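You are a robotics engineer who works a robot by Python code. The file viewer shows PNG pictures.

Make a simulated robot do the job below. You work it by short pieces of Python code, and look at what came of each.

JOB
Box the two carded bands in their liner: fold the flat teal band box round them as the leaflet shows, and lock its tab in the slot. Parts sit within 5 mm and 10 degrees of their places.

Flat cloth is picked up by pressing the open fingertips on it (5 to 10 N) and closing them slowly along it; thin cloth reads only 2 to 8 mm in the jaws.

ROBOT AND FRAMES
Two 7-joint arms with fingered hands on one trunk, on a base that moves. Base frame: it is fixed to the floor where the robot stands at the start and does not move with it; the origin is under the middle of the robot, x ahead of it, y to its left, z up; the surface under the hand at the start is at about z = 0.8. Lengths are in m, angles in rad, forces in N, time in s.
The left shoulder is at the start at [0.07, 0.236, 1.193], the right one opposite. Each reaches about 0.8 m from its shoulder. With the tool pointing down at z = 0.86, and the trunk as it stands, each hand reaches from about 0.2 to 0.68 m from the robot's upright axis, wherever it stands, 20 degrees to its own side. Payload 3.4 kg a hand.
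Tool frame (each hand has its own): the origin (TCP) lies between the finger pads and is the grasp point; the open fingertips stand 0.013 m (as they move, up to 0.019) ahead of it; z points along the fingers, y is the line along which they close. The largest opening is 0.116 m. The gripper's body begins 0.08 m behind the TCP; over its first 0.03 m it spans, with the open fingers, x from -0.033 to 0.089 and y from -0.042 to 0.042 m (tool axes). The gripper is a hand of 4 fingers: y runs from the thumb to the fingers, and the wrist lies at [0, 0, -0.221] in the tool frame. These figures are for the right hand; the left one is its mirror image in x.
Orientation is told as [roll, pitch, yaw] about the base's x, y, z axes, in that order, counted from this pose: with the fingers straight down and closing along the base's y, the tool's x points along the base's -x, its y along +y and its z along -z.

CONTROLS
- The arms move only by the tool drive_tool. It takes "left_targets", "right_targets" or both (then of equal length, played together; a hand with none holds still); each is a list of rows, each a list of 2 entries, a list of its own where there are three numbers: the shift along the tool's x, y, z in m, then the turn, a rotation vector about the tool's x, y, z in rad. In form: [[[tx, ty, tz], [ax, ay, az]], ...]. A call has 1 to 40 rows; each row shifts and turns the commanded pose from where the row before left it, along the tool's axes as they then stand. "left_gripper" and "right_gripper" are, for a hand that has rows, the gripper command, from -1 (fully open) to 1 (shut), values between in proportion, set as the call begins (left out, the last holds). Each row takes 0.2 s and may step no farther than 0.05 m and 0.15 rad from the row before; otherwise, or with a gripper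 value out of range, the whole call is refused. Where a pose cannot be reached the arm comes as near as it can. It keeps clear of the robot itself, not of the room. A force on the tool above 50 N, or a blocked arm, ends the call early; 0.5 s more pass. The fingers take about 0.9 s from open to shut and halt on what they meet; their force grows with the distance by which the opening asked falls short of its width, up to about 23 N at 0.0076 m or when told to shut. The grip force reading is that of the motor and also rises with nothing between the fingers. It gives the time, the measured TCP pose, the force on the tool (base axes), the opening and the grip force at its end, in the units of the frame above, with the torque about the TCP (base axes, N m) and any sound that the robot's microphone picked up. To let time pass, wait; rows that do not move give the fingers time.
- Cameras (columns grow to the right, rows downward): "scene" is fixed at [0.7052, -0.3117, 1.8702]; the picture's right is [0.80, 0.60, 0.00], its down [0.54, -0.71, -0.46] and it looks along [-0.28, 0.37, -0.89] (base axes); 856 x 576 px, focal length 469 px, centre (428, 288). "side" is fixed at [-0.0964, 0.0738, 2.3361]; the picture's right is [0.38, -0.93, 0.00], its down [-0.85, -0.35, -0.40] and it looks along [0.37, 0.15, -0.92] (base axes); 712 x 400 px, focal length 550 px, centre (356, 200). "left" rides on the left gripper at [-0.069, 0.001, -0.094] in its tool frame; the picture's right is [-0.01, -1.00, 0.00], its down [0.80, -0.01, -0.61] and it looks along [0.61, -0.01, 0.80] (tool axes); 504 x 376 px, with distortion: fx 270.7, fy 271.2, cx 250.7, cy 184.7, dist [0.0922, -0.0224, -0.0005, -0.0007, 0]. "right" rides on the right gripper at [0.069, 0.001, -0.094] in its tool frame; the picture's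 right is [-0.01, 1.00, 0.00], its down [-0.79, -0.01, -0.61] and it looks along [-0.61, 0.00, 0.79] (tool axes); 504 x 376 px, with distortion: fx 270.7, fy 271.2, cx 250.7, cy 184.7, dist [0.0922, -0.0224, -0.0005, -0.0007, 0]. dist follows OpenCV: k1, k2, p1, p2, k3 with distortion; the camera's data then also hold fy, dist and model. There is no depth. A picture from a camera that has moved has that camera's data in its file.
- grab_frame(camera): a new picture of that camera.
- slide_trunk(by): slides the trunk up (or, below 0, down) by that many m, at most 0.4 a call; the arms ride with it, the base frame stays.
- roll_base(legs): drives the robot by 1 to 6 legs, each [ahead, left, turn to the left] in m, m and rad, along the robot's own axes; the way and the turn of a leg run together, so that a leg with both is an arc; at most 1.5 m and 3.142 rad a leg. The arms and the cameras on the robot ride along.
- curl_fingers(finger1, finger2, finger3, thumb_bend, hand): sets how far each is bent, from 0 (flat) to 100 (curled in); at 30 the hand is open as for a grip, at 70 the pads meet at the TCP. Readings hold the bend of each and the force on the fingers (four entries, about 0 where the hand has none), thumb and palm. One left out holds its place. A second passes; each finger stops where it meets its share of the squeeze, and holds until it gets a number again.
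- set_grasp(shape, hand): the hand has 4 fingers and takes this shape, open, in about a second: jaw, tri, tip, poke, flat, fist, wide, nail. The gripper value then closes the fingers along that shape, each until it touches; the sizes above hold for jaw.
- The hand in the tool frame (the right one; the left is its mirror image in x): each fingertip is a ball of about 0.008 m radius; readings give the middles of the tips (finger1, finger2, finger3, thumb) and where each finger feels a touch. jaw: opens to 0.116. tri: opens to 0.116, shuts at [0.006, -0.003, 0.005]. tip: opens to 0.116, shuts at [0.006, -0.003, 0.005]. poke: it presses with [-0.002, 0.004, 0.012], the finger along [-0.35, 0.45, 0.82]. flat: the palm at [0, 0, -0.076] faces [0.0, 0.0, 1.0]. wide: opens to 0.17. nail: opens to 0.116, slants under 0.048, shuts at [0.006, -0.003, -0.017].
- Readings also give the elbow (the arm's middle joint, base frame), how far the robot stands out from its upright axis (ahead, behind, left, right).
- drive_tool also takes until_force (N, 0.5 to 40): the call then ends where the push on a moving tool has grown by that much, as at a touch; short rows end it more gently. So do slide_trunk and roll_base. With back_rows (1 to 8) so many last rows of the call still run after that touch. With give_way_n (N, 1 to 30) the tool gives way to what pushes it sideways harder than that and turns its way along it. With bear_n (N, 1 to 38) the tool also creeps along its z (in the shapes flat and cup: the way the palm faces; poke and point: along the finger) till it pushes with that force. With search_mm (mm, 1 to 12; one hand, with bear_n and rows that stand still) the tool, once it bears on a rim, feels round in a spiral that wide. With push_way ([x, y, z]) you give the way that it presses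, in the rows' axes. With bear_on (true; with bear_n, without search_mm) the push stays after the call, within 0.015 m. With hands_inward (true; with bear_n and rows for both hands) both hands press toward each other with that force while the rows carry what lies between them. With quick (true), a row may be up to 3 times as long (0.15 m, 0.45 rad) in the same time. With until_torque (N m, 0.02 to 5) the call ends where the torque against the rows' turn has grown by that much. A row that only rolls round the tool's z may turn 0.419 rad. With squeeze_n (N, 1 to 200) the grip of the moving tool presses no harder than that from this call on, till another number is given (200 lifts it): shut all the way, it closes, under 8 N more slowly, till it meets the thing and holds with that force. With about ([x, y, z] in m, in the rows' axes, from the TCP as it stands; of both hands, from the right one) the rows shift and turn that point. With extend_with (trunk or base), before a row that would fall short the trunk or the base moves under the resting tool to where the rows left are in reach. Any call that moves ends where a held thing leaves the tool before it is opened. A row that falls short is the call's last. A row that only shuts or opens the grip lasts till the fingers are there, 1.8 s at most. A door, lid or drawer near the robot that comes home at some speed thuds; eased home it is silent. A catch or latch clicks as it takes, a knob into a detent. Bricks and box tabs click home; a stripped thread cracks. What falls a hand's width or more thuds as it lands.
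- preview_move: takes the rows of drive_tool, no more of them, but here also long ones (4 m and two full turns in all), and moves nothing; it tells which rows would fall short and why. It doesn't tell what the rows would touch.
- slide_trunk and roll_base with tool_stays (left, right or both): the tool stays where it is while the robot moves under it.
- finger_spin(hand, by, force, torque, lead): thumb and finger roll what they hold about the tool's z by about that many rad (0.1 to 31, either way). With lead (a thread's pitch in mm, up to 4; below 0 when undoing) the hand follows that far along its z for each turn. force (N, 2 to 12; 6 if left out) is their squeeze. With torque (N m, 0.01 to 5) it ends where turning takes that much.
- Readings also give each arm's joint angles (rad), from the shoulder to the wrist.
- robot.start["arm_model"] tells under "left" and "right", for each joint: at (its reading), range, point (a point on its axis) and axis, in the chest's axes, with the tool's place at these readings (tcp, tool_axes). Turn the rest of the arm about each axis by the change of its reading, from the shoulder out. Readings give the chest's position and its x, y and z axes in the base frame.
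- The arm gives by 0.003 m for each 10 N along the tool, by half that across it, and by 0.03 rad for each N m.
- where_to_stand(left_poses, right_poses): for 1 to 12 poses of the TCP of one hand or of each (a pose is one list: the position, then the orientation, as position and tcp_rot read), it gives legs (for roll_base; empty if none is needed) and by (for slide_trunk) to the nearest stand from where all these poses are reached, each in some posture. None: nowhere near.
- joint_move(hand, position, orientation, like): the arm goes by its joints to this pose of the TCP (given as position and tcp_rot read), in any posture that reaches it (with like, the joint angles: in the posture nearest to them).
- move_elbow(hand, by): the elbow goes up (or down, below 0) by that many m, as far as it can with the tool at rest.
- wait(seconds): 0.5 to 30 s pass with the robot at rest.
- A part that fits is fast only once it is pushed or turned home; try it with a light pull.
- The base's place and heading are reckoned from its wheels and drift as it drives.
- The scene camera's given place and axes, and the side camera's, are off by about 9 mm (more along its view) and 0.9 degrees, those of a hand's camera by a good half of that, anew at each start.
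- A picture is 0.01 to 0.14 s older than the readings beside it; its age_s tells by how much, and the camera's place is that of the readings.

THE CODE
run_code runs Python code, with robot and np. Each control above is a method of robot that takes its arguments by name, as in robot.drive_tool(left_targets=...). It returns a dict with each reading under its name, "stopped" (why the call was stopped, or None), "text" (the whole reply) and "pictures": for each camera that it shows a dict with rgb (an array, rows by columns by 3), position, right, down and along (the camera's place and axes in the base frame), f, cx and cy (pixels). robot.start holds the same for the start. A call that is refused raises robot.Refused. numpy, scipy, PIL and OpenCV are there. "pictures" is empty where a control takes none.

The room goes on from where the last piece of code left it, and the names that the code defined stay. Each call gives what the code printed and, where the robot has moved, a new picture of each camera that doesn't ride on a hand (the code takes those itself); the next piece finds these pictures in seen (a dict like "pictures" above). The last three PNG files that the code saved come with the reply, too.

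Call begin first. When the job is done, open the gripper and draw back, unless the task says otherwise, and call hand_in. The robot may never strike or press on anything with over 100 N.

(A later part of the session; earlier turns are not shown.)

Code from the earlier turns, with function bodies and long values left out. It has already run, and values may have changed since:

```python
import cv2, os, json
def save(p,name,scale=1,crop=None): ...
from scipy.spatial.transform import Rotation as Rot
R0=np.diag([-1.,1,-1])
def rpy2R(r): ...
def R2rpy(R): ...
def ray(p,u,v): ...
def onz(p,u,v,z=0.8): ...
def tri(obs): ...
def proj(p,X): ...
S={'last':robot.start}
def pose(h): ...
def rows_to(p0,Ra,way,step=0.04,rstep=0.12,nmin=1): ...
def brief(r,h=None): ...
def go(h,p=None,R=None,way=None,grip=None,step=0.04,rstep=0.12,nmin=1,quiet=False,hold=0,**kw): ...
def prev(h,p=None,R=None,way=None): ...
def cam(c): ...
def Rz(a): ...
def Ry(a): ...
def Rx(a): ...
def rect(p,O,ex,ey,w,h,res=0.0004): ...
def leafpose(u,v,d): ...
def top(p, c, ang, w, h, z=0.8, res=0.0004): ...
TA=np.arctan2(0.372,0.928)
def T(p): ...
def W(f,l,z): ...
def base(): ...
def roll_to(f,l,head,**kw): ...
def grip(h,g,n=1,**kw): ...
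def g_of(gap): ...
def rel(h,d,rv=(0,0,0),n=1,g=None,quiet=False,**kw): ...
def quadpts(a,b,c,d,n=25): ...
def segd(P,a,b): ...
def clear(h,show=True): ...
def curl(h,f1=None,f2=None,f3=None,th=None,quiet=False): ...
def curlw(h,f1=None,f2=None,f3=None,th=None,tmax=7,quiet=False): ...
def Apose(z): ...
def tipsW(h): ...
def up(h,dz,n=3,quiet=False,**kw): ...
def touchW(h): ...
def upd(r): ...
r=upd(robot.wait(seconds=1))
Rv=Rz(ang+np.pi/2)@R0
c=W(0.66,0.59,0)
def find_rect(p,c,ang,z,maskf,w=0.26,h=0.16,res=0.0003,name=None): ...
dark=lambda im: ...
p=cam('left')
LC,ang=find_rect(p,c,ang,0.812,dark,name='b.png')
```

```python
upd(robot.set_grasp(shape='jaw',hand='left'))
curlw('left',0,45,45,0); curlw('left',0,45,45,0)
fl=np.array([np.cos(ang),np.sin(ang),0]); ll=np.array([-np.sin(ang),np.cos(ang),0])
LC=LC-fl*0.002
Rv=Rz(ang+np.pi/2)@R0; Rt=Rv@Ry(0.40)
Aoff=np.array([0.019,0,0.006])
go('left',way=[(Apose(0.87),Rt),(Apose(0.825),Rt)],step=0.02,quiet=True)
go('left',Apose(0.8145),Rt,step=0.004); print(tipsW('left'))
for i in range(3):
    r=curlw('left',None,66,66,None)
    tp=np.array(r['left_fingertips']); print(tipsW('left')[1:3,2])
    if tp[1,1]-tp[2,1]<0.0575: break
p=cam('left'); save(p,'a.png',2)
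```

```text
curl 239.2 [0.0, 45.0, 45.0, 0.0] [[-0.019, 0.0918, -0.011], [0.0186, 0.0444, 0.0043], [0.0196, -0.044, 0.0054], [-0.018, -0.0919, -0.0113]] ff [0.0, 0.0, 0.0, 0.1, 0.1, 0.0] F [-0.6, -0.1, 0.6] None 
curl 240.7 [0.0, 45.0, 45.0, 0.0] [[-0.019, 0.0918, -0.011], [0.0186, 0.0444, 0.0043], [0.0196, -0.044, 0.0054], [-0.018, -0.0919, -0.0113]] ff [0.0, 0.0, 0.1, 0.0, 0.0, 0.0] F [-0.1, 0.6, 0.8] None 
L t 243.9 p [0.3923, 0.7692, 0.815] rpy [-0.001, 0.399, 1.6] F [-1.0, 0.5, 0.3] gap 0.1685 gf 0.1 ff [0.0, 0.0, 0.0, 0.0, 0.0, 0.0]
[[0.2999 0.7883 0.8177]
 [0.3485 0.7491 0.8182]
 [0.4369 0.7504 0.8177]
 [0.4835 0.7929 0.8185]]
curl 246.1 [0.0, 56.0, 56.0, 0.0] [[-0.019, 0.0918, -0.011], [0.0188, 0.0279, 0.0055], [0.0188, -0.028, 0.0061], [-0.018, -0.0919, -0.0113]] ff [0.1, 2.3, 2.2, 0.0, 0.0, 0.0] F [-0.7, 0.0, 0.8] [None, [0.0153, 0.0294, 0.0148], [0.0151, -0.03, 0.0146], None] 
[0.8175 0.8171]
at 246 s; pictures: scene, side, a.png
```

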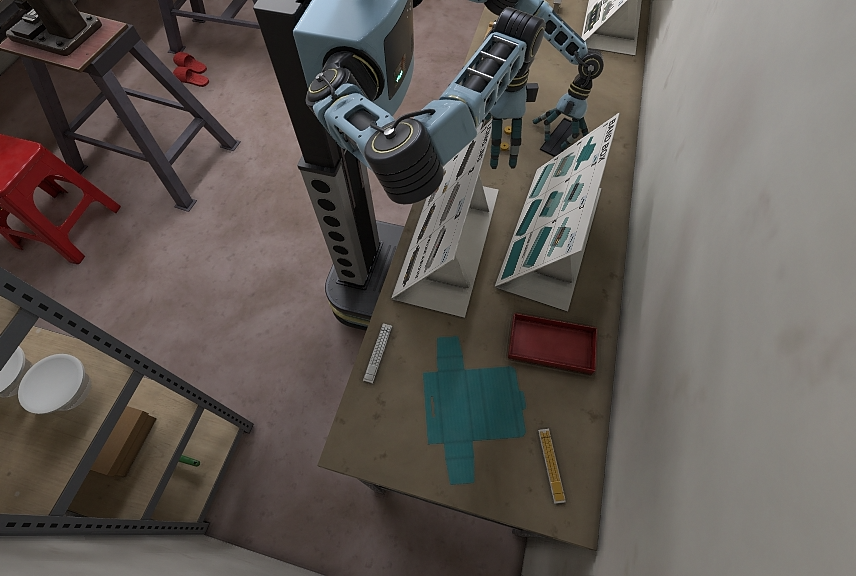

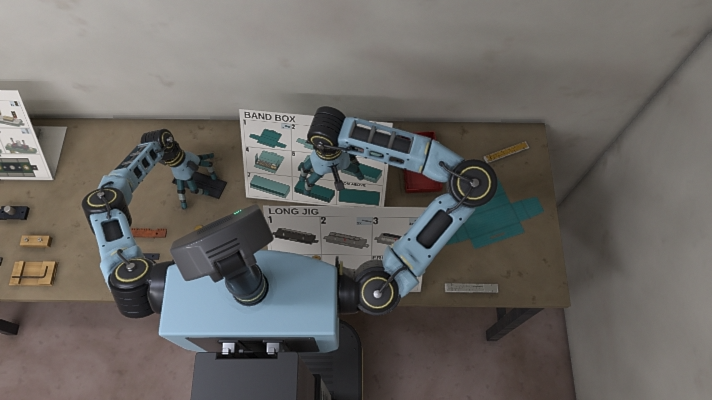

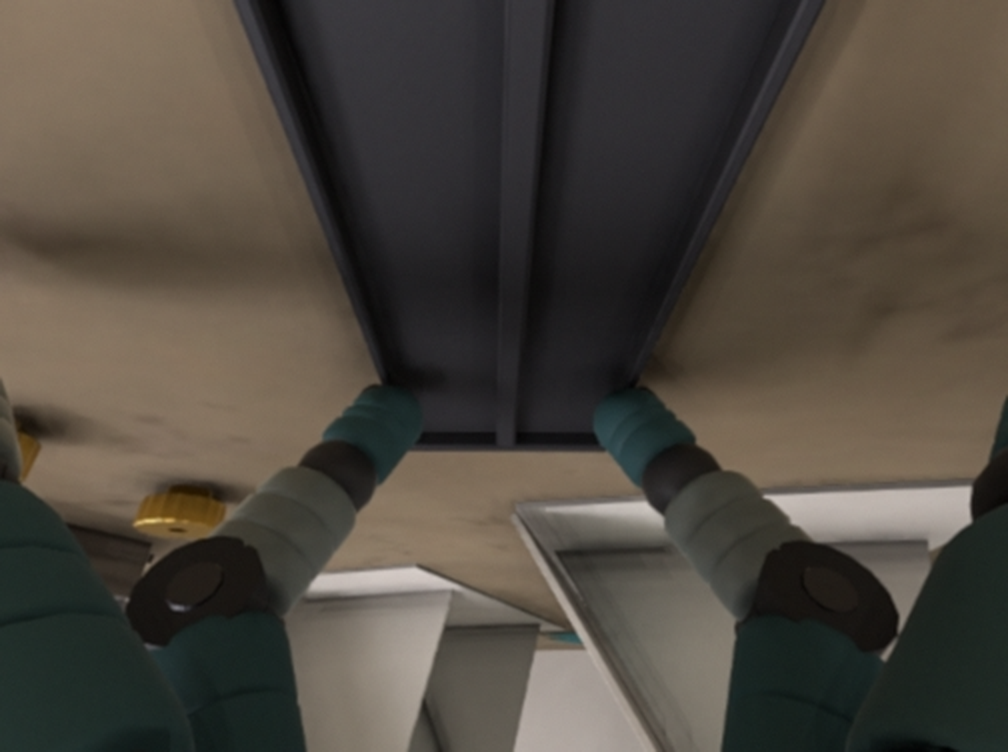

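```python
r=up('left',-0.0013,n=2); print(tipsW('left')[1:3,2],r.get('left_touch'))
r=curl('left',None,66,66,None)
r=up('left',0.004,n=3,quiet=True)
if not r['stopped']: r=up('left',0.014,n=4)
ok=not r['stopped'] and r['left_finger forces'][1]>0.5
if ok:
    r=upd(robot.drive_tool(left_targets=[[[0,0,0],[0,0.025,0]]]*2,about=[0.016,0,0.015]))
    for i in range(8):
        r=curl('left',38,None,None,38); tp=np.array(r['left_fingertips'])
        if tp[0,1]<0.057 and tp[3,1]>-0.057: break
    for i in range(4):
        r=curl('left',46,None,None,45); tp=np.array(r['left_fingertips'])
        if tp[0,1]<0.0445 and tp[3,1]>-0.046: break
    print(tipsW('left')[:,2],touchW('left'))
p=cam('left'); save(p,'a.png',2)
```

```text
L t 246.7 p [0.3926, 0.7684, 0.8137] rpy [-0.003, 0.399, 1.6] F [0.1, 0.3, 2.9] gap 0.1685 gf 4.5 ff [0.0, 3.8, 3.8, 0.0, 0.1, 0.1]
[0.8159 0.8155] [None, [0.0157, 0.0292, 0.0132], [0.0168, -0.0301, 0.015], None]
curl [0.0, 57.0, 56.0, 0.0] [[-0.019, 0.0918, -0.011], [0.0188, 0.0279, 0.0055], [0.0188, -0.028, 0.0061], [-0.018, -0.0919, -0.0113]] ff [0.0, 4.2, 4.4, 0.0, 0.0, 0.1] F [0.6, 1.1, 3.4] [None, [0.016, 0.0288, 0.0135], [0.0149, -0.0302, 0.0147], None] 
L t 249.9 p [0.3916, 0.7688, 0.8295] rpy [-0.003, 0.398, 1.597] F [-0.2, -0.6, -0.1] gap 0.1685 gf 2.3 ff [0.1, 2.3, 2.3, 0.0, 0.0, 0.1]
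curl [18.0, 57.0, 56.0, 23.0] [[-0.0191, 0.0777, -0.0004], [0.0188, 0.0279, 0.0055], [0.0188, -0.028, 0.0061], [-0.018, -0.0721, 0.0023]] ff [0.1, 2.3, 2.2, 0.1, 0.0, 0.0] F [-0.9, 0.4, -0.4] [None, [0.0149, 0.0299, 0.0155], [0.0148, -0.0301, 0.015], None] 
curl [26.0, 57.0, 56.0, 34.0] [[-0.0194, 0.0689, 0.0028], [0.0188, 0.0279, 0.0055], [0.0188, -0.028, 0.0061], [-0.0177, -0.0612, 0.0053]] ff [0.1, 2.2, 2.2, 0.0, 0.0, 0.1] F [0.4, -0.3, -0.5] [None, [0.0152, 0.0299, 0.0156], [0.0153, -0.03, 0.0153], None] 
curl [27.0, 57.0, 56.0, 38.0] [[-0.0194, 0.0689, 0.0028], [0.0188, 0.0279, 0.0055], [0.0188, -0.028, 0.0061], [-0.0178, -0.0551, 0.0045]] ff [0.0, 2.2, 2.2, 0.0, 0.0, 0.1] F [0.3, 0.3, 0.1] [None, [0.015, 0.0296, 0.015], [0.0153, -0.03, 0.0149], None] 
curl [27.0, 57.0, 56.0, 38.0] [[-0.0194, 0.0689, 0.0028], [0.0188, 0.0279, 0.0055], [0.0188, -0.028, 0.0061], [-0.0178, -0.0536, 0.0052]] ff [0.0, 2.1, 2.3, 0.1, 0.0, 0.1] F [-0.6, 0.0, -0.4] [None, [0.0145, 0.0297, 0.0148], [0.0155, -0.03, 0.0153], None] 
curl [27.0, 57.0, 56.0, 38.0] [[-0.0194, 0.0689, 0.0028], [0.0188, 0.0279, 0.0055], [0.0188, -0.028, 0.0061], [-0.0178, -0.0536, 0.0052]] ff [0.0, 2.2, 2.1, 0.0, 0.0, 0.0] F [-0.2, -0.2, 0.0] [None, [0.0149, 0.0304, 0.0145], [0.0149, -0.0293, 0.0143], None] 
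curl [27.0, 57.0, 56.0, 38.0] [[-0.0194, 0.0689, 0.0028], [0.0188, 0.0279, 0.0055], [0.0188, -0.028, 0.0061], [-0.0178, -0.0536, 0.0052]] ff [0.1, 2.2, 2.2, 0.0, 0.0, 0.0] F [-0.2, 0.0, -0.2] [None, [0.0153, 0.0296, 0.0149], [0.0148, -0.03, 0.0147], None] 
curl [27.0, 57.0, 56.0, 38.0] [[-0.0194, 0.0689, 0.0028], [0.0188, 0.0279, 0.0055], [0.0188, -0.028, 0.0061], [-0.0178, -0.0536, 0.0052]] ff [0.1, 2.2, 2.2, 0.0, 0.0, 0.0] F [0.0, 0.6, -0.7] [None, [0.0149, 0.0298, 0.015], [0.0145, -0.03, 0.0154], None] 
curl [27.0, 57.0, 56.0, 38.0] [[-0.0194, 0.0689, 0.0028], [0.0188, 0.0279, 0.0055], [0.0188, -0.028, 0.0061], [-0.0178, -0.0536, 0.0052]] ff [0.0, 2.2, 2.1, 0.0, 0.0, 0.0] F [0.0, -0.4, -0.3] [None, [0.0153, 0.0295, 0.0148], [0.0152, -0.0296, 0.0159], None] 
curl [33.0, 57.0, 56.0, 45.0] [[-0.0188, 0.0623, 0.0051], [0.0188, 0.0279, 0.0055], [0.0188, -0.028, 0.0061], [-0.0186, -0.0452, 0.005]] ff [0.0, 2.2, 2.1, 0.0, 0.0, 0.1] F [-0.5, -0.5, 0.4] [None, [0.0154, 0.0299, 0.0153], [0.0149, -0.0302, 0.0147], None] 
curl [36.0, 57.0, 56.0, 45.0] [[-0.019, 0.0579, 0.0067], [0.0188, 0.0279, 0.0055], [0.0188, -0.028, 0.0061], [-0.0186, -0.0452, 0.005]] ff [0.0, 2.3, 2.2, 0.0, 0.1, 0.1] F [0.0, 0.0, 0.4] [None, [0.0151, 0.0302, 0.0148], [0.0152, -0.0307, 0.0152], None] 
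curl [39.0, 57.0, 56.0, 45.0] [[-0.0196, 0.0541, 0.0061], [0.0188, 0.0279, 0.0055], [0.0188, -0.028, 0.0061], [-0.0186, -0.0452, 0.005]] ff [0.0, 2.2, 2.2, 0.0, 0.0, 0.0] F [-0.3, -0.9, -1.1] [None, [0.0147, 0.0306, 0.0153], [0.0153, -0.0295, 0.0155], None] 
curl [41.0, 57.0, 56.0, 45.0] [[-0.0197, 0.0499, 0.0065], [0.0188, 0.0279, 0.0055], [0.0188, -0.028, 0.0061], [-0.0186, -0.0452, 0.005]] ff [0.0, 2.2, 2.2, 0.0, 0.0, 0.0] F [0.3, 0.0, -1.1] [None, [0.0153, 0.0299, 0.0149], [0.0144, -0.0299, 0.015], None] 
[0.8156 0.8332 0.833  0.8179] [None, array([0.3621, 0.7482, 0.8232]), array([0.4218, 0.7507, 0.8231]), None]
at 262 s; pictures: scene, side, a.png
```

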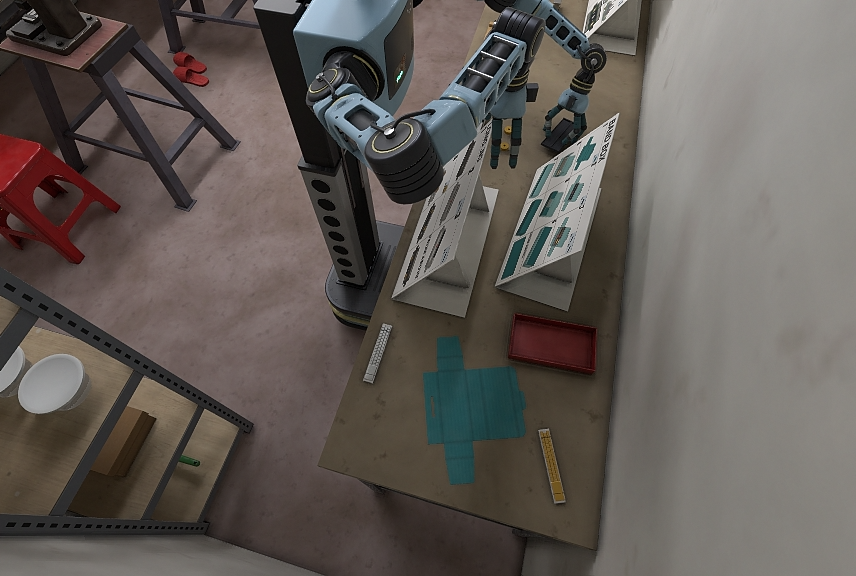

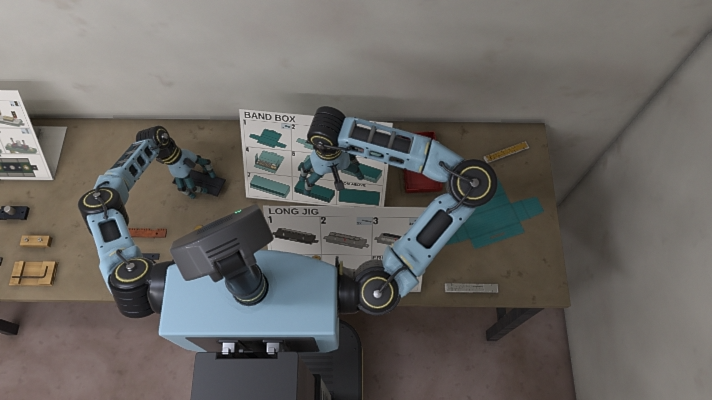

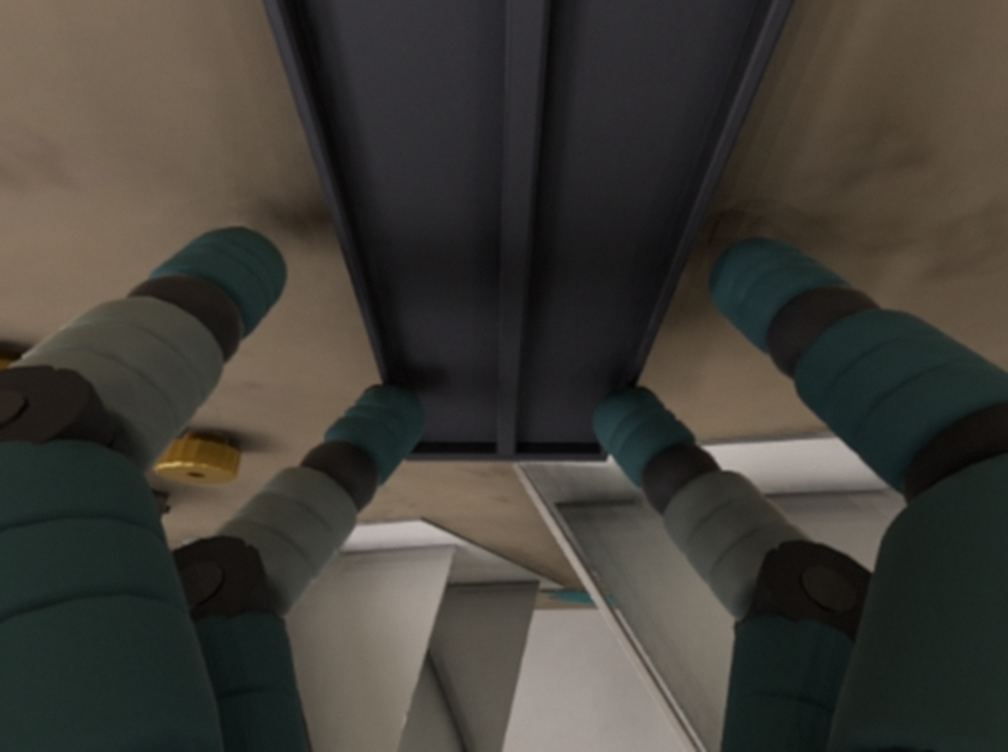

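```python
for i in range(6):
    r=curl('left',54,None,None,48); tp=np.array(r['left_fingertips'])
    if tp[0,1]<0.041 or r['left_finger forces'][0]>0.3: break
for i in range(3):
    r=curl('left',66,None,None,60 if (r['left_finger forces'][0]>0.3 or r['left_fingertips'][0][1]<0.0395) else 50)
    if r['left_finger forces'][0]>2 and r['left_finger forces'][4]>2: break
print(tipsW('left')[:,2],touchW('left'))
p=cam('left'); save(p,'a.png',2)
```

```text
curl [49.0, 57.0, 56.0, 48.0] [[-0.0194, 0.0381, 0.0074], [0.0188, 0.0279, 0.0055], [0.0188, -0.028, 0.0061], [-0.0179, -0.0403, 0.0051]] ff [0.0, 2.2, 2.2, 0.1, 0.0, 0.1] F [-0.1, 0.1, -0.6] [None, [0.0144, 0.0298, 0.0149], [0.014, -0.0298, 0.0155], None] 
curl [49.0, 55.0, 57.0, 53.0] [[-0.0194, 0.0381, 0.0074], [0.0185, 0.0289, 0.0061], [0.0188, -0.0259, 0.0064], [-0.0195, -0.0332, 0.005]] ff [4.3, 3.7, 1.4, 0.0, 6.9, 0.0] F [-0.5, -0.3, -0.3] [[-0.0197, 0.0313, 0.0061], [0.015, 0.0322, 0.015], [0.0147, -0.0281, 0.0147], [-0.0184, -0.0281, 0.005]] 
[0.8149 0.8325 0.8327 0.8174] [array([0.3596, 0.7835, 0.816 ]), array([0.3597, 0.7483, 0.823 ]), array([0.42  , 0.7505, 0.8235]), array([0.419 , 0.7846, 0.8179])]
at 264 s; pictures: scene, side, a.png
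```

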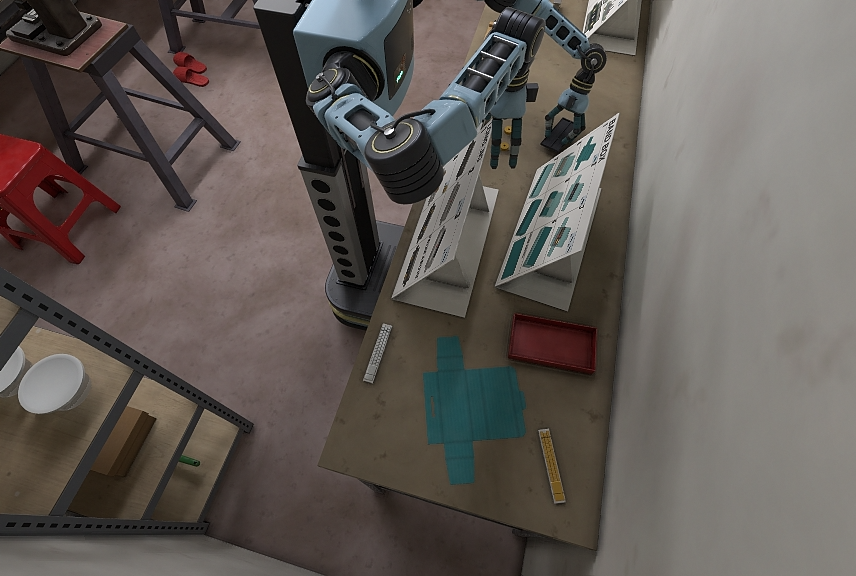

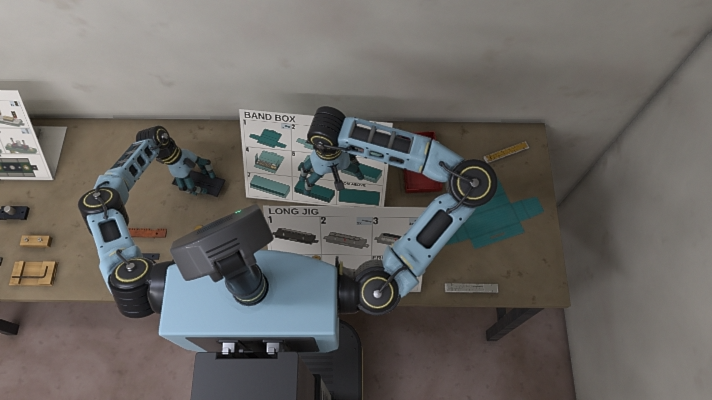

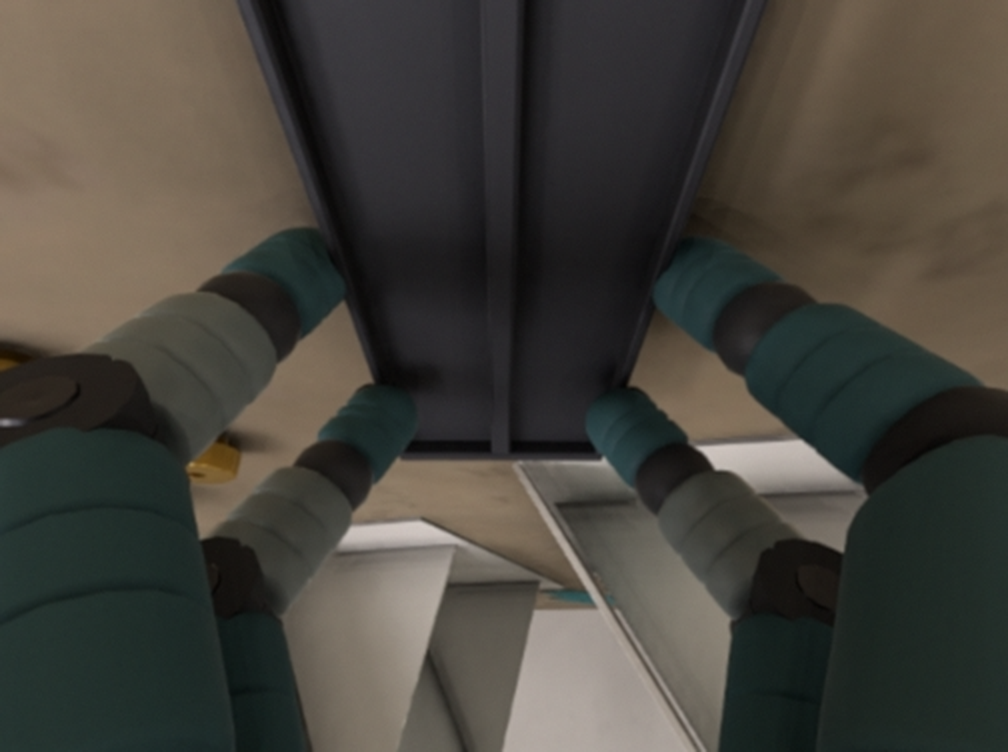

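```python
r=up('left',0.03,n=6); print(r.get('left_touch'))
r=upd(robot.drive_tool(left_targets=[[[0,0,0],[0,-0.033,0]]]*4)); brief(r,'left')
pa=cam('left')
r=upd(robot.wait(seconds=20)); brief(r,'left'); print(r.get('left_touch'))
p=cam('left'); save(np.hstack([pa['rgb'],p['rgb']]),'a.png',1.5)
```

```text
L t 265.2 p [0.3914, 0.7687, 0.8602] rpy [-0.006, 0.447, 1.598] F [-0.2, -0.3, 0.1] gap 0.0568 gf 8.0 ff [4.4, 3.8, 1.5, 0.1, 6.6, 0.1]
[[-0.019, 0.0314, 0.0063], [0.0151, 0.0322, 0.0161], [0.0159, -0.0278, 0.0145], [-0.0182, -0.0278, 0.0041]]
L t 266.4 p [0.3911, 0.77, 0.8608] rpy [-0.007, 0.322, 1.599] F [-0.3, -0.3, -0.4] gap 0.0568 gf 8.2 ff [4.4, 3.6, 1.4, 0.0, 6.5, 0.0]
L t 286.4 p [0.3913, 0.7699, 0.8607] rpy [-0.007, 0.322, 1.597] F [-1.0, 0.2, 0.1] gap 0.0568 gf 7.9 ff [4.6, 3.5, 1.5, 0.1, 6.6, 0.0]
[[-0.0182, 0.032, 0.0074], [0.014, 0.0318, 0.0145], [0.0149, -0.0277, 0.0152], [-0.0178, -0.029, 0.0045]]
at 286 s; pictures: scene, side, a.png
```

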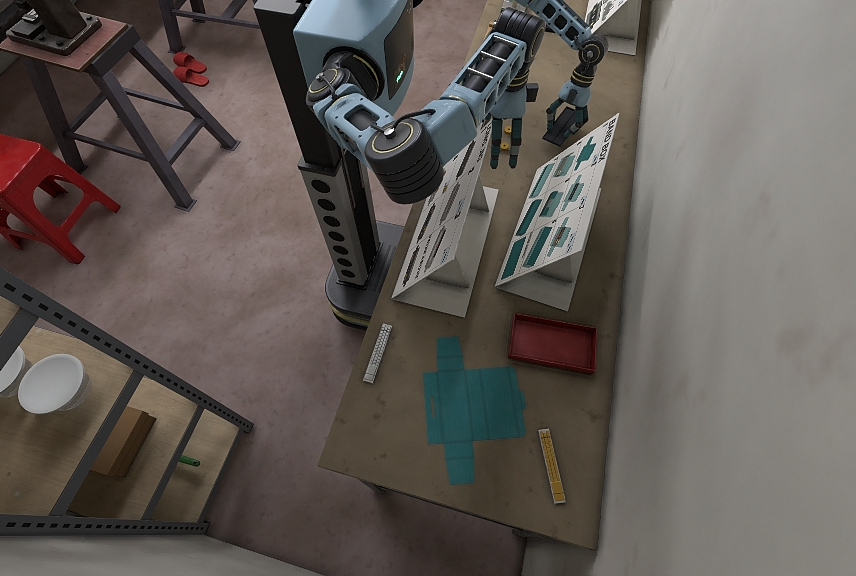

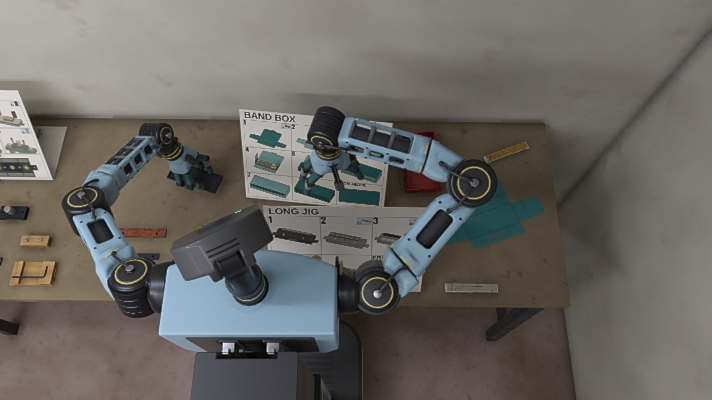

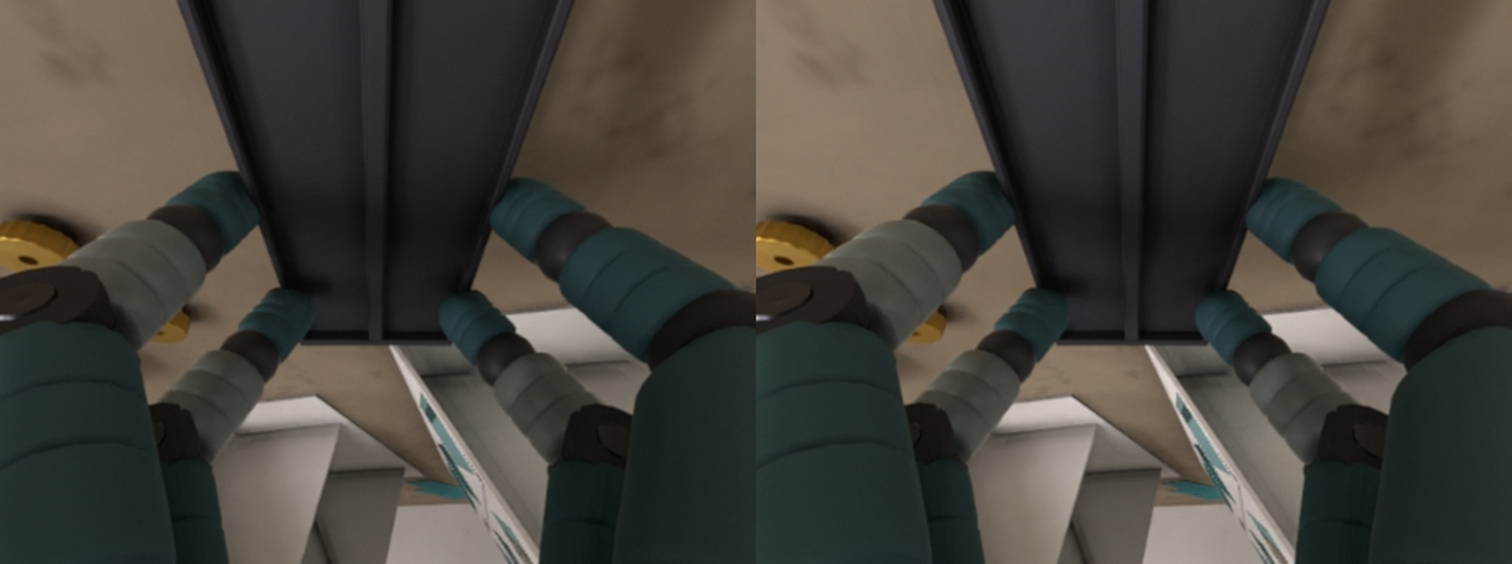

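```python
Rc=Rz(TA+np.pi/2)@R0@Ry(0.32)
way=[(W(0.64,0.58,0.95),None),(W(0.56,0.55,1.14),Rc),(W(0.56,0.46,1.15),Rc)]
r=prev('left',way=way)
r=go('left',way=way,step=0.015); print(r.get('left_touch')); clear('left'); clear('right')
```

```text
every row is in reach
left fingertips at the last pose, as now bent (base frame): [[0.309, 0.634, 1.136], [0.331, 0.604, 1.148], [0.382, 0.625, 1.148], [0.375, 0.661, 1.138]]
L t 292.6 p [0.3503, 0.6326, 1.1492] rpy [0.007, 0.318, 1.953] F [-0.4, 0.2, -1.0] gap 0.0565 gf 7.7 ff [4.5, 3.3, 1.5, 0.1, 6.3, 0.0]
[[-0.0191, 0.0324, 0.0065], [0.014, 0.0313, 0.0155], [0.0162, -0.028, 0.0162], [-0.0181, -0.0284, 0.0043]]
left clear {'jig': (0.178, 'hand'), 'bb': (0.196, 'hand'), 'wallR': (1.172, 'hand'), 'wallB': (0.251, 'wrist')} elbow [0.368 0.756 1.3  ] tcp [0.561 0.457 1.149]
right clear {'jig': (0.129, 'hand'), 'bb': (0.231, 'hand'), 'wallR': (0.55, 'elbow'), 'wallB': (0.313, 'wrist')} elbow [ 0.386 -0.122  1.368] tcp [0.5   0.162 1.171]
at 293 s; pictures: scene, side
```

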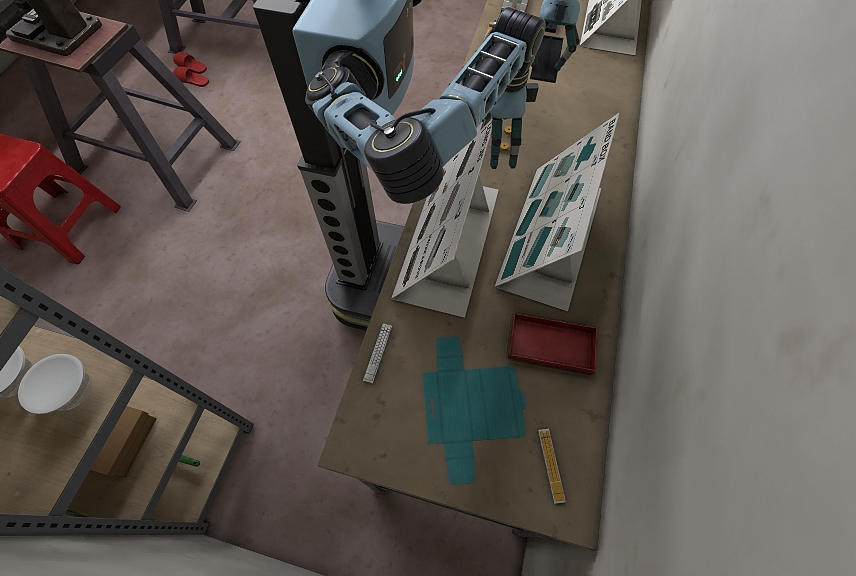

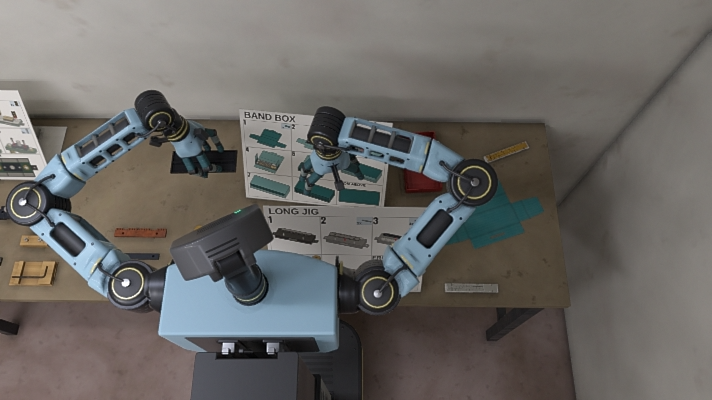

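```python
r=roll_to(0.07,0.02,TA); print(r.get('left_touch'))
if not r['stopped']:
    r=roll_to(0.06,-0.17,TA); print(r.get('left_touch'),r['stands out']); clear('left'); clear('right')
```

```text
L t 295.1 p [0.3954, 0.345, 1.1485] rpy [0.003, 0.315, 1.949] F [-0.3, 0.0, -0.5] gap 0.0565 gf 8.0 ff [4.5, 3.3, 1.5, 0.0, 6.3, 0.1]
R t 295.1 p [0.45, 0.0488, 1.1695] rpy [-0.001, 0.001, 0.677] F [0.4, -0.1, 0.0] gap 0.1153 gf 0.1 ff [0.0, 0.0, 0.1, 0.0, 0.1, 0.0]
base [0.0567 0.0421 0.378 ] [0.068 0.018 0.   ]
[[-0.0189, 0.0318, 0.0068], [0.014, 0.0315, 0.0149], [0.0158, -0.0277, 0.0154], [-0.0187, -0.0285, 0.0054]]
L t 297.5 p [0.4607, 0.1661, 1.1491] rpy [0.003, 0.315, 1.951] F [0.4, -0.1, -0.4] gap 0.0565 gf 7.5 ff [4.5, 3.4, 1.5, 0.1, 6.2, 0.0]
R t 297.5 p [0.5148, -0.1306, 1.1708] rpy [0.0, 0.003, 0.677] F [0.2, 0.6, -1.1] gap 0.1153 gf 0.1 ff [0.0, 0.0, 0.0, 0.0, 0.1, 0.0]
base [ 0.1253 -0.1363  0.384 ] [ 0.066 -0.173  0.   ]
[[-0.0189, 0.0322, 0.0073], [0.0143, 0.0316, 0.0151], [0.0162, -0.0281, 0.0146], [-0.0169, -0.0278, 0.0052]] [0.491, 0.263, 0.52, 0.487]
left clear {'jig': (0.102, 'hand'), 'bb': (0.213, 'hand'), 'wallR': (0.698, 'hand'), 'wallB': (0.323, 'wrist')} elbow [0.298 0.281 1.3  ] tcp [ 0.489 -0.017  1.149]
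right clear {'jig': (0.245, 'hand'), 'bb': (0.41, 'hand'), 'wallR': (0.078, 'elbow'), 'wallB': (0.383, 'wrist')} elbow [ 0.318 -0.594  1.369] tcp [ 0.429 -0.313  1.171]
at 297 s; pictures: scene, side
```

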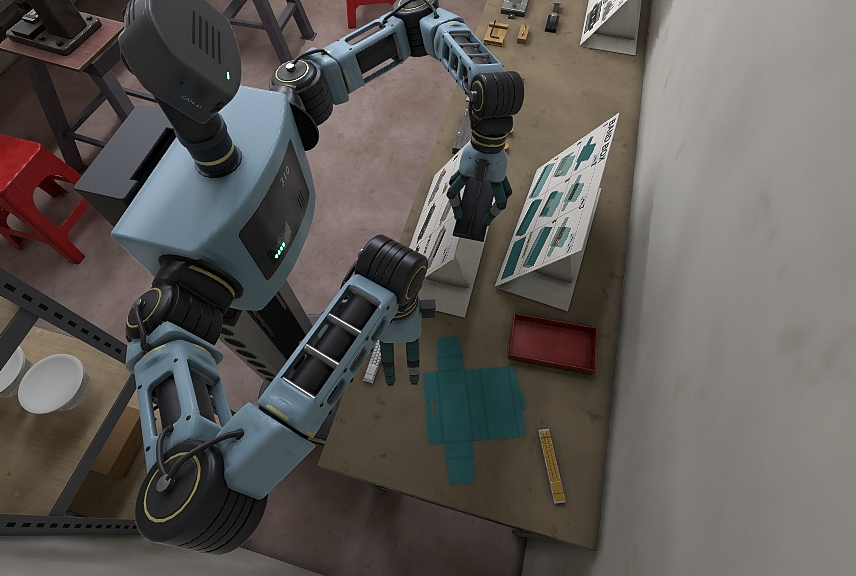

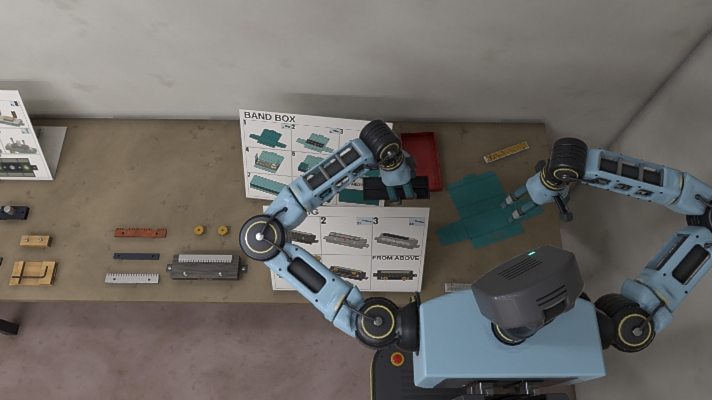

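```python
upd(robot.set_grasp(shape='wide',hand='right'))
BC=W(0.52,-0.295,0.8)
def camlook(h,target,yaw,tilt,dist,roll=0):
    # tool pose so that the hand camera's axis hits target
    R=Rz(yaw)@R0@Rx(roll)@Ry(tilt); s=1 if h=='right' else -1
    cpos=np.array([0.069*s,0,-0.094]); al=np.array([-0.61*s,0,0.79])
    return np.array(target)-R@(cpos+al*dist),R
views=[]
for yaw,tilt,dist,roll in [(0.7,0,0.30,0),(0.7,0.3,0.24,0),(1.5,0.0,0.29,0),(2.2,0.1,0.27,0),(1.3,0.35,0.25,0.15),(0.2,0.2,0.26,-0.1),(0.6,0,0.21,0)]:
    P,R=camlook('right',BC+np.array([0.02,0.02,0]),yaw,tilt,dist,roll)
    p0,Ra=pose('right'); t=robot.preview_move(right_targets=rows_to(p0,Ra,[(P,R)],0.1,0.3))['text']
    if 'every row' not in t: print('skip',yaw,t[:120]); continue
    go('right',P,R,quiet=True,hold=1); c=clear('right')
    views.append((cam('right'),pose('right')))
    if c<0.02: break
save(np.vstack([np.hstack([v[0]['rgb'] for v in (views*2)[i:i+4]]) for i in (0,4)]),'a.png',0.8)
print(S['last'].get('left_touch'))
```

```text
right clear {'jig': (0.191, 'hand'), 'bb': (0.353, 'hand'), 'wallR': (0.083, 'elbow'), 'wallB': (0.376, 'wrist')} elbow [ 0.343 -0.589  1.277] tcp [ 0.438 -0.319  0.943]
right clear {'jig': (0.165, 'wrist'), 'bb': (0.26, 'wrist'), 'wallR': (0.173, 'elbow'), 'wallB': (0.247, 'wrist')} elbow [ 0.391 -0.499  1.247] tcp [ 0.503 -0.296  0.913]
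right clear {'jig': (0.255, 'wrist'), 'bb': (0.383, 'hand'), 'wallR': (0.064, 'elbow'), 'wallB': (0.315, 'wrist')} elbow [ 0.323 -0.608  1.27 ] tcp [ 0.498 -0.383  0.935]
right clear {'jig': (0.23, 'wrist'), 'bb': (0.327, 'wrist'), 'wallR': (0.117, 'elbow'), 'wallB': (0.252, 'wrist')} elbow [ 0.366 -0.555  1.263] tcp [ 0.567 -0.364  0.93 ]
right clear {'jig': (0.107, 'wrist'), 'bb': (0.24, 'wrist'), 'wallR': (0.196, 'elbow'), 'wallB': (0.287, 'wrist')} elbow [ 0.401 -0.476  1.254] tcp [ 0.505 -0.306  0.922]
right clear {'jig': (0.177, 'hand'), 'bb': (0.304, 'hand'), 'wallR': (0.113, 'elbow'), 'wallB': (0.293, 'wrist')} elbow [ 0.363 -0.559  1.246] tcp [ 0.48  -0.286  0.926]
right clear {'jig': (0.161, 'wrist'), 'bb': (0.303, 'hand'), 'wallR': (0.124, 'elbow'), 'wallB': (0.325, 'wrist')} elbow [ 0.372 -0.548  1.231] tcp [ 0.489 -0.298  0.872]
[[-0.0193, 0.0325, 0.0067], [0.0142, 0.032, 0.0153], [0.0154, -0.0284, 0.0152], [-0.0183, -0.0274, 0.0047]]
at 313 s; pictures: scene, side, a.png
```

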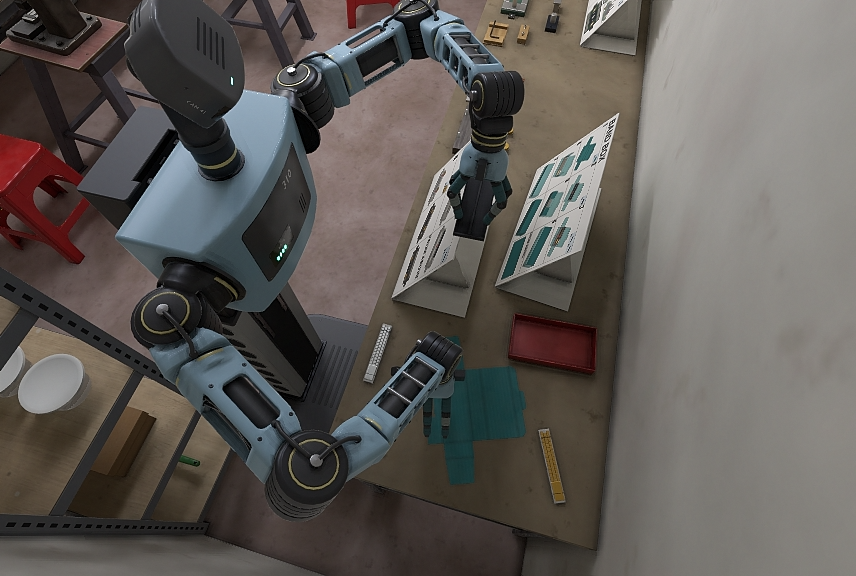

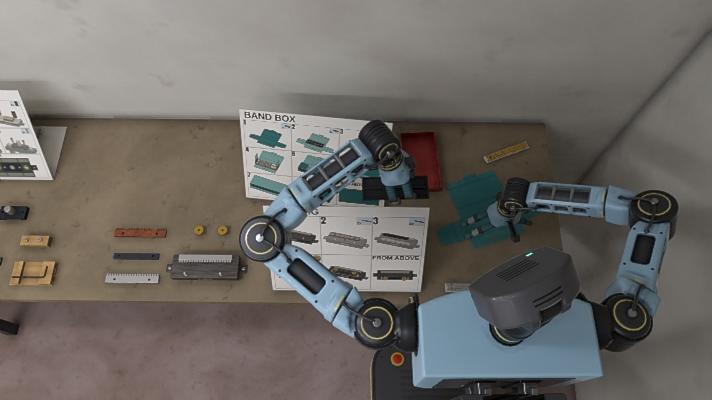

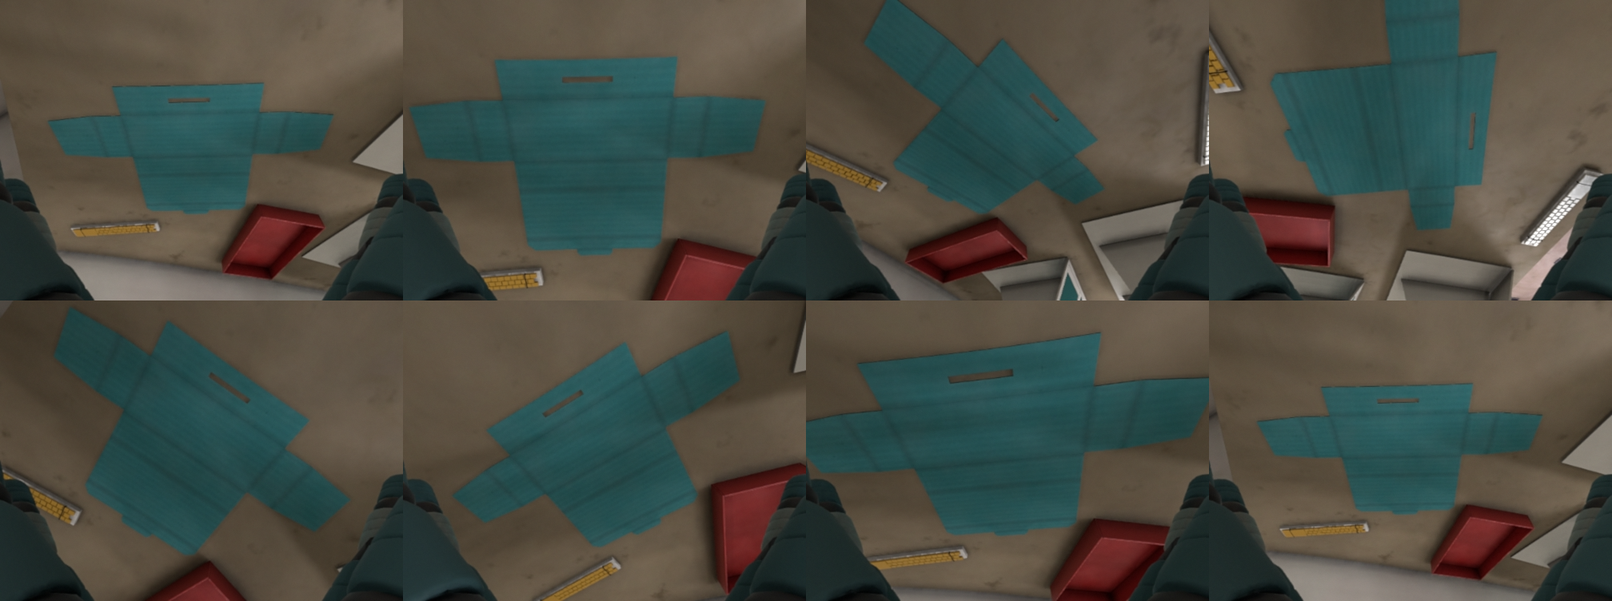

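```python
from scipy.optimize import least_squares
def teal_contour(rgb,up_=4):
    im=cv2.GaussianBlur(rgb.astype('f4'),(0,0),0.7); s=((im[...,1]+im[...,2])/2-im[...,0])
    s=cv2.resize(s,None,fx=up_,fy=up_,interpolation=cv2.INTER_CUBIC)
    hi=np.median(s[s>15]); lo=np.median(s[s<0]); m=(s>(hi+lo)/2).astype('u1')
    cs,_=cv2.findContours(m,cv2.RETR_EXTERNAL,cv2.CHAIN_APPROX_NONE)
    c=max([c for c in cs],key=lambda c:cv2.contourArea(c)*(1 if abs(c[:,0,0].mean()/up_-252)<130 else 0.01))[:,0].astype(float)
    c=(c+0.5)/up_-0.5; c=c[::10]
    return c[(c[:,0]>4)&(c[:,0]<499)&(c[:,1]>4)&(c[:,1]<371)]
def norm_pts(p,uv):
    K=np.array([[p['f'],0,p['cx']],[0,p['fy'],p['cy']],[0,0,1]])
    return cv2.undistortPoints(uv.reshape(-1,1,2),K,np.array(p['dist'],float))[:,0]
def corr(p,d):
    Rm=np.stack([p['right'],p['down'],p['along']],1); R2=Rm@Rot.from_rotvec(d[3:6]).as_matrix()
    q=dict(p); q['position']=np.array(p['position'])+Rm@d[:3]; q['right'],q['down'],q['along']=R2.T; return q
def blank_poly(m):
    a,b,vf,e1,e2,b2,vl,ch,tw,vt,be=m
    half=[(0,-vf),(a,-vf),(a,-be),(a+e1,-be),(a+e2,-b2),(a+e2,b2),(a+e1,be),(a,be),(a,vl-ch),(a-ch,vl),(tw,vl),(tw-0.002,vt),(0,vt)]
    return np.array(half+[(-u,v) for u,v in half[::-1][1:-1]])
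def polyd(P,poly):
    A_=poly;B_=np.roll(poly,-1,0);D=B_-A_
    t=np.clip(((P[:,None]-A_)*D).sum(2)/(D*D).sum(1),0,1); V=P[:,None]-A_-t[...,None]*D
    d=np.linalg.norm(V,axis=2); k=d.argmin(1); i=np.arange(len(P))
    return d[i,k]*np.sign(D[k,0]*V[i,k,1]-D[k,1]*V[i,k,0])
def toblank(q,n,bp,z=0.801):
    d=np.array(q['along'])+n[:,:1]*q['right']+n[:,1:]*q['down']; X=q['position']+d*((z-q['position'][2])/d[:,2:3])
    f=np.array([np.cos(bp[2]),np.sin(bp[2])]); l=np.array([-f[1],f[0]]); Y=X[:,:2]-bp[:2]
    return np.stack([Y@l,Y@f],1)
m0=np.array([0.0845,0.033,0.069,0.0345,0.088,0.0265,0.1555,0.006,0.022,0.166,0.0325])
def calib(vs,m0,bp0,fixm=False):
    ns=[norm_pts(p,teal_contour(p['rgb'])) for p in vs]
    def res(x):
        d=x[:6];bp=x[6:9];m=m0 if fixm else x[9:20]; poly=blank_poly(m); out=[]
        for i,(p,n) in enumerate(zip(vs,ns)):
            e=x[20+6*i:26+6*i]
            out+= [polyd(toblank(corr(p,d+e),n,bp),poly)*1000/np.sqrt(len(n)/40), e[:3]/0.0007*0.3, e[3:]/0.003*0.3]
        out+=[d[:3]/0.005*0.3,d[3:]/0.009*0.3,(x[9:20]-m0)/0.01*0.3]
        return np.concatenate(out)
    x0=np.concatenate([np.zeros(6),bp0,m0,np.zeros(6*len(vs))])
    s=least_squares(res,x0,loss='soft_l1',f_scale=0.5,x_scale=0.001,max_nfev=40); x=s.x
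    print('cam',x[:6],'blank',x[6:9],T(np.array([x[6],x[7],0])),'\nm',x[9:20]); print(x[20:].reshape(-1,6))
    for i,(p,n) in enumerate(zip(vs,ns)): print(np.std(polyd(toblank(corr(p,x[:6]+x[20+6*i:26+6*i]),n,x[6:9]),blank_poly(m0 if fixm else x[9:20]))).round(5),end=' ')
    return x
import time; t0=time.time()
xr=calib([v[0] for v in views],m0,np.array([BC[0],BC[1],0.717])); print(time.time()-t0)
CAL={'right':xr[:6],'left':np.zeros(6)}; BP=xr[6:9].copy(); M=xr[9:20].copy()
def cam(c):
    p=robot.grab_frame(camera=c)['pictures'][c]
    return corr(p,CAL[c]) if c in CAL else p
def B(u,v,z,bp=None):
    bp=BP if bp is None else bp
    f=np.array([np.cos(bp[2]),np.sin(bp[2]),0]); l=np.array([-f[1],f[0],0]); return np.array([bp[0],bp[1],z])+u*l+v*f
save(top(corr(views[1][0],xr[:6]+xr[26:32]),B(0,0.05,0),BP[2],0.38,0.28,z=0.8015,res=0.00025),'a.png')
```

```text
cam [-0.002  -0.0011  0.0094 -0.0087  0.0011  0.005 ] blank [ 0.6057 -0.0842  0.7109] [ 0.531 -0.304  0.   ] 
m [0.0815 0.033  0.0668 0.0333 0.0853 0.0254 0.1525 0.009  0.0222 0.1624 0.0314]
[[ 0.0001 -0.0002  0.0002  0.0002  0.0019  0.0002]
 [ 0.0011 -0.0002 -0.0006 -0.001   0.0024  0.0011]
 [-0.0009 -0.0006  0.0004 -0.0004 -0.0021 -0.0003]
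 [ 0.0006  0.0002 -0.      0.0004 -0.0005  0.0004]
 [-0.0002  0.0007  0.0002 -0.0003 -0.0012 -0.0003]
 [-0.0002  0.0001 -0.0004 -0.0003  0.0003 -0.0009]
 [-0.0005  0.0001  0.0003  0.0006 -0.0006  0.0004]]
0.00022 0.00014 0.00019 0.0002 0.00016 0.00017 0.00015 11.801002025604248
at 313 s; pictures: a.png
```

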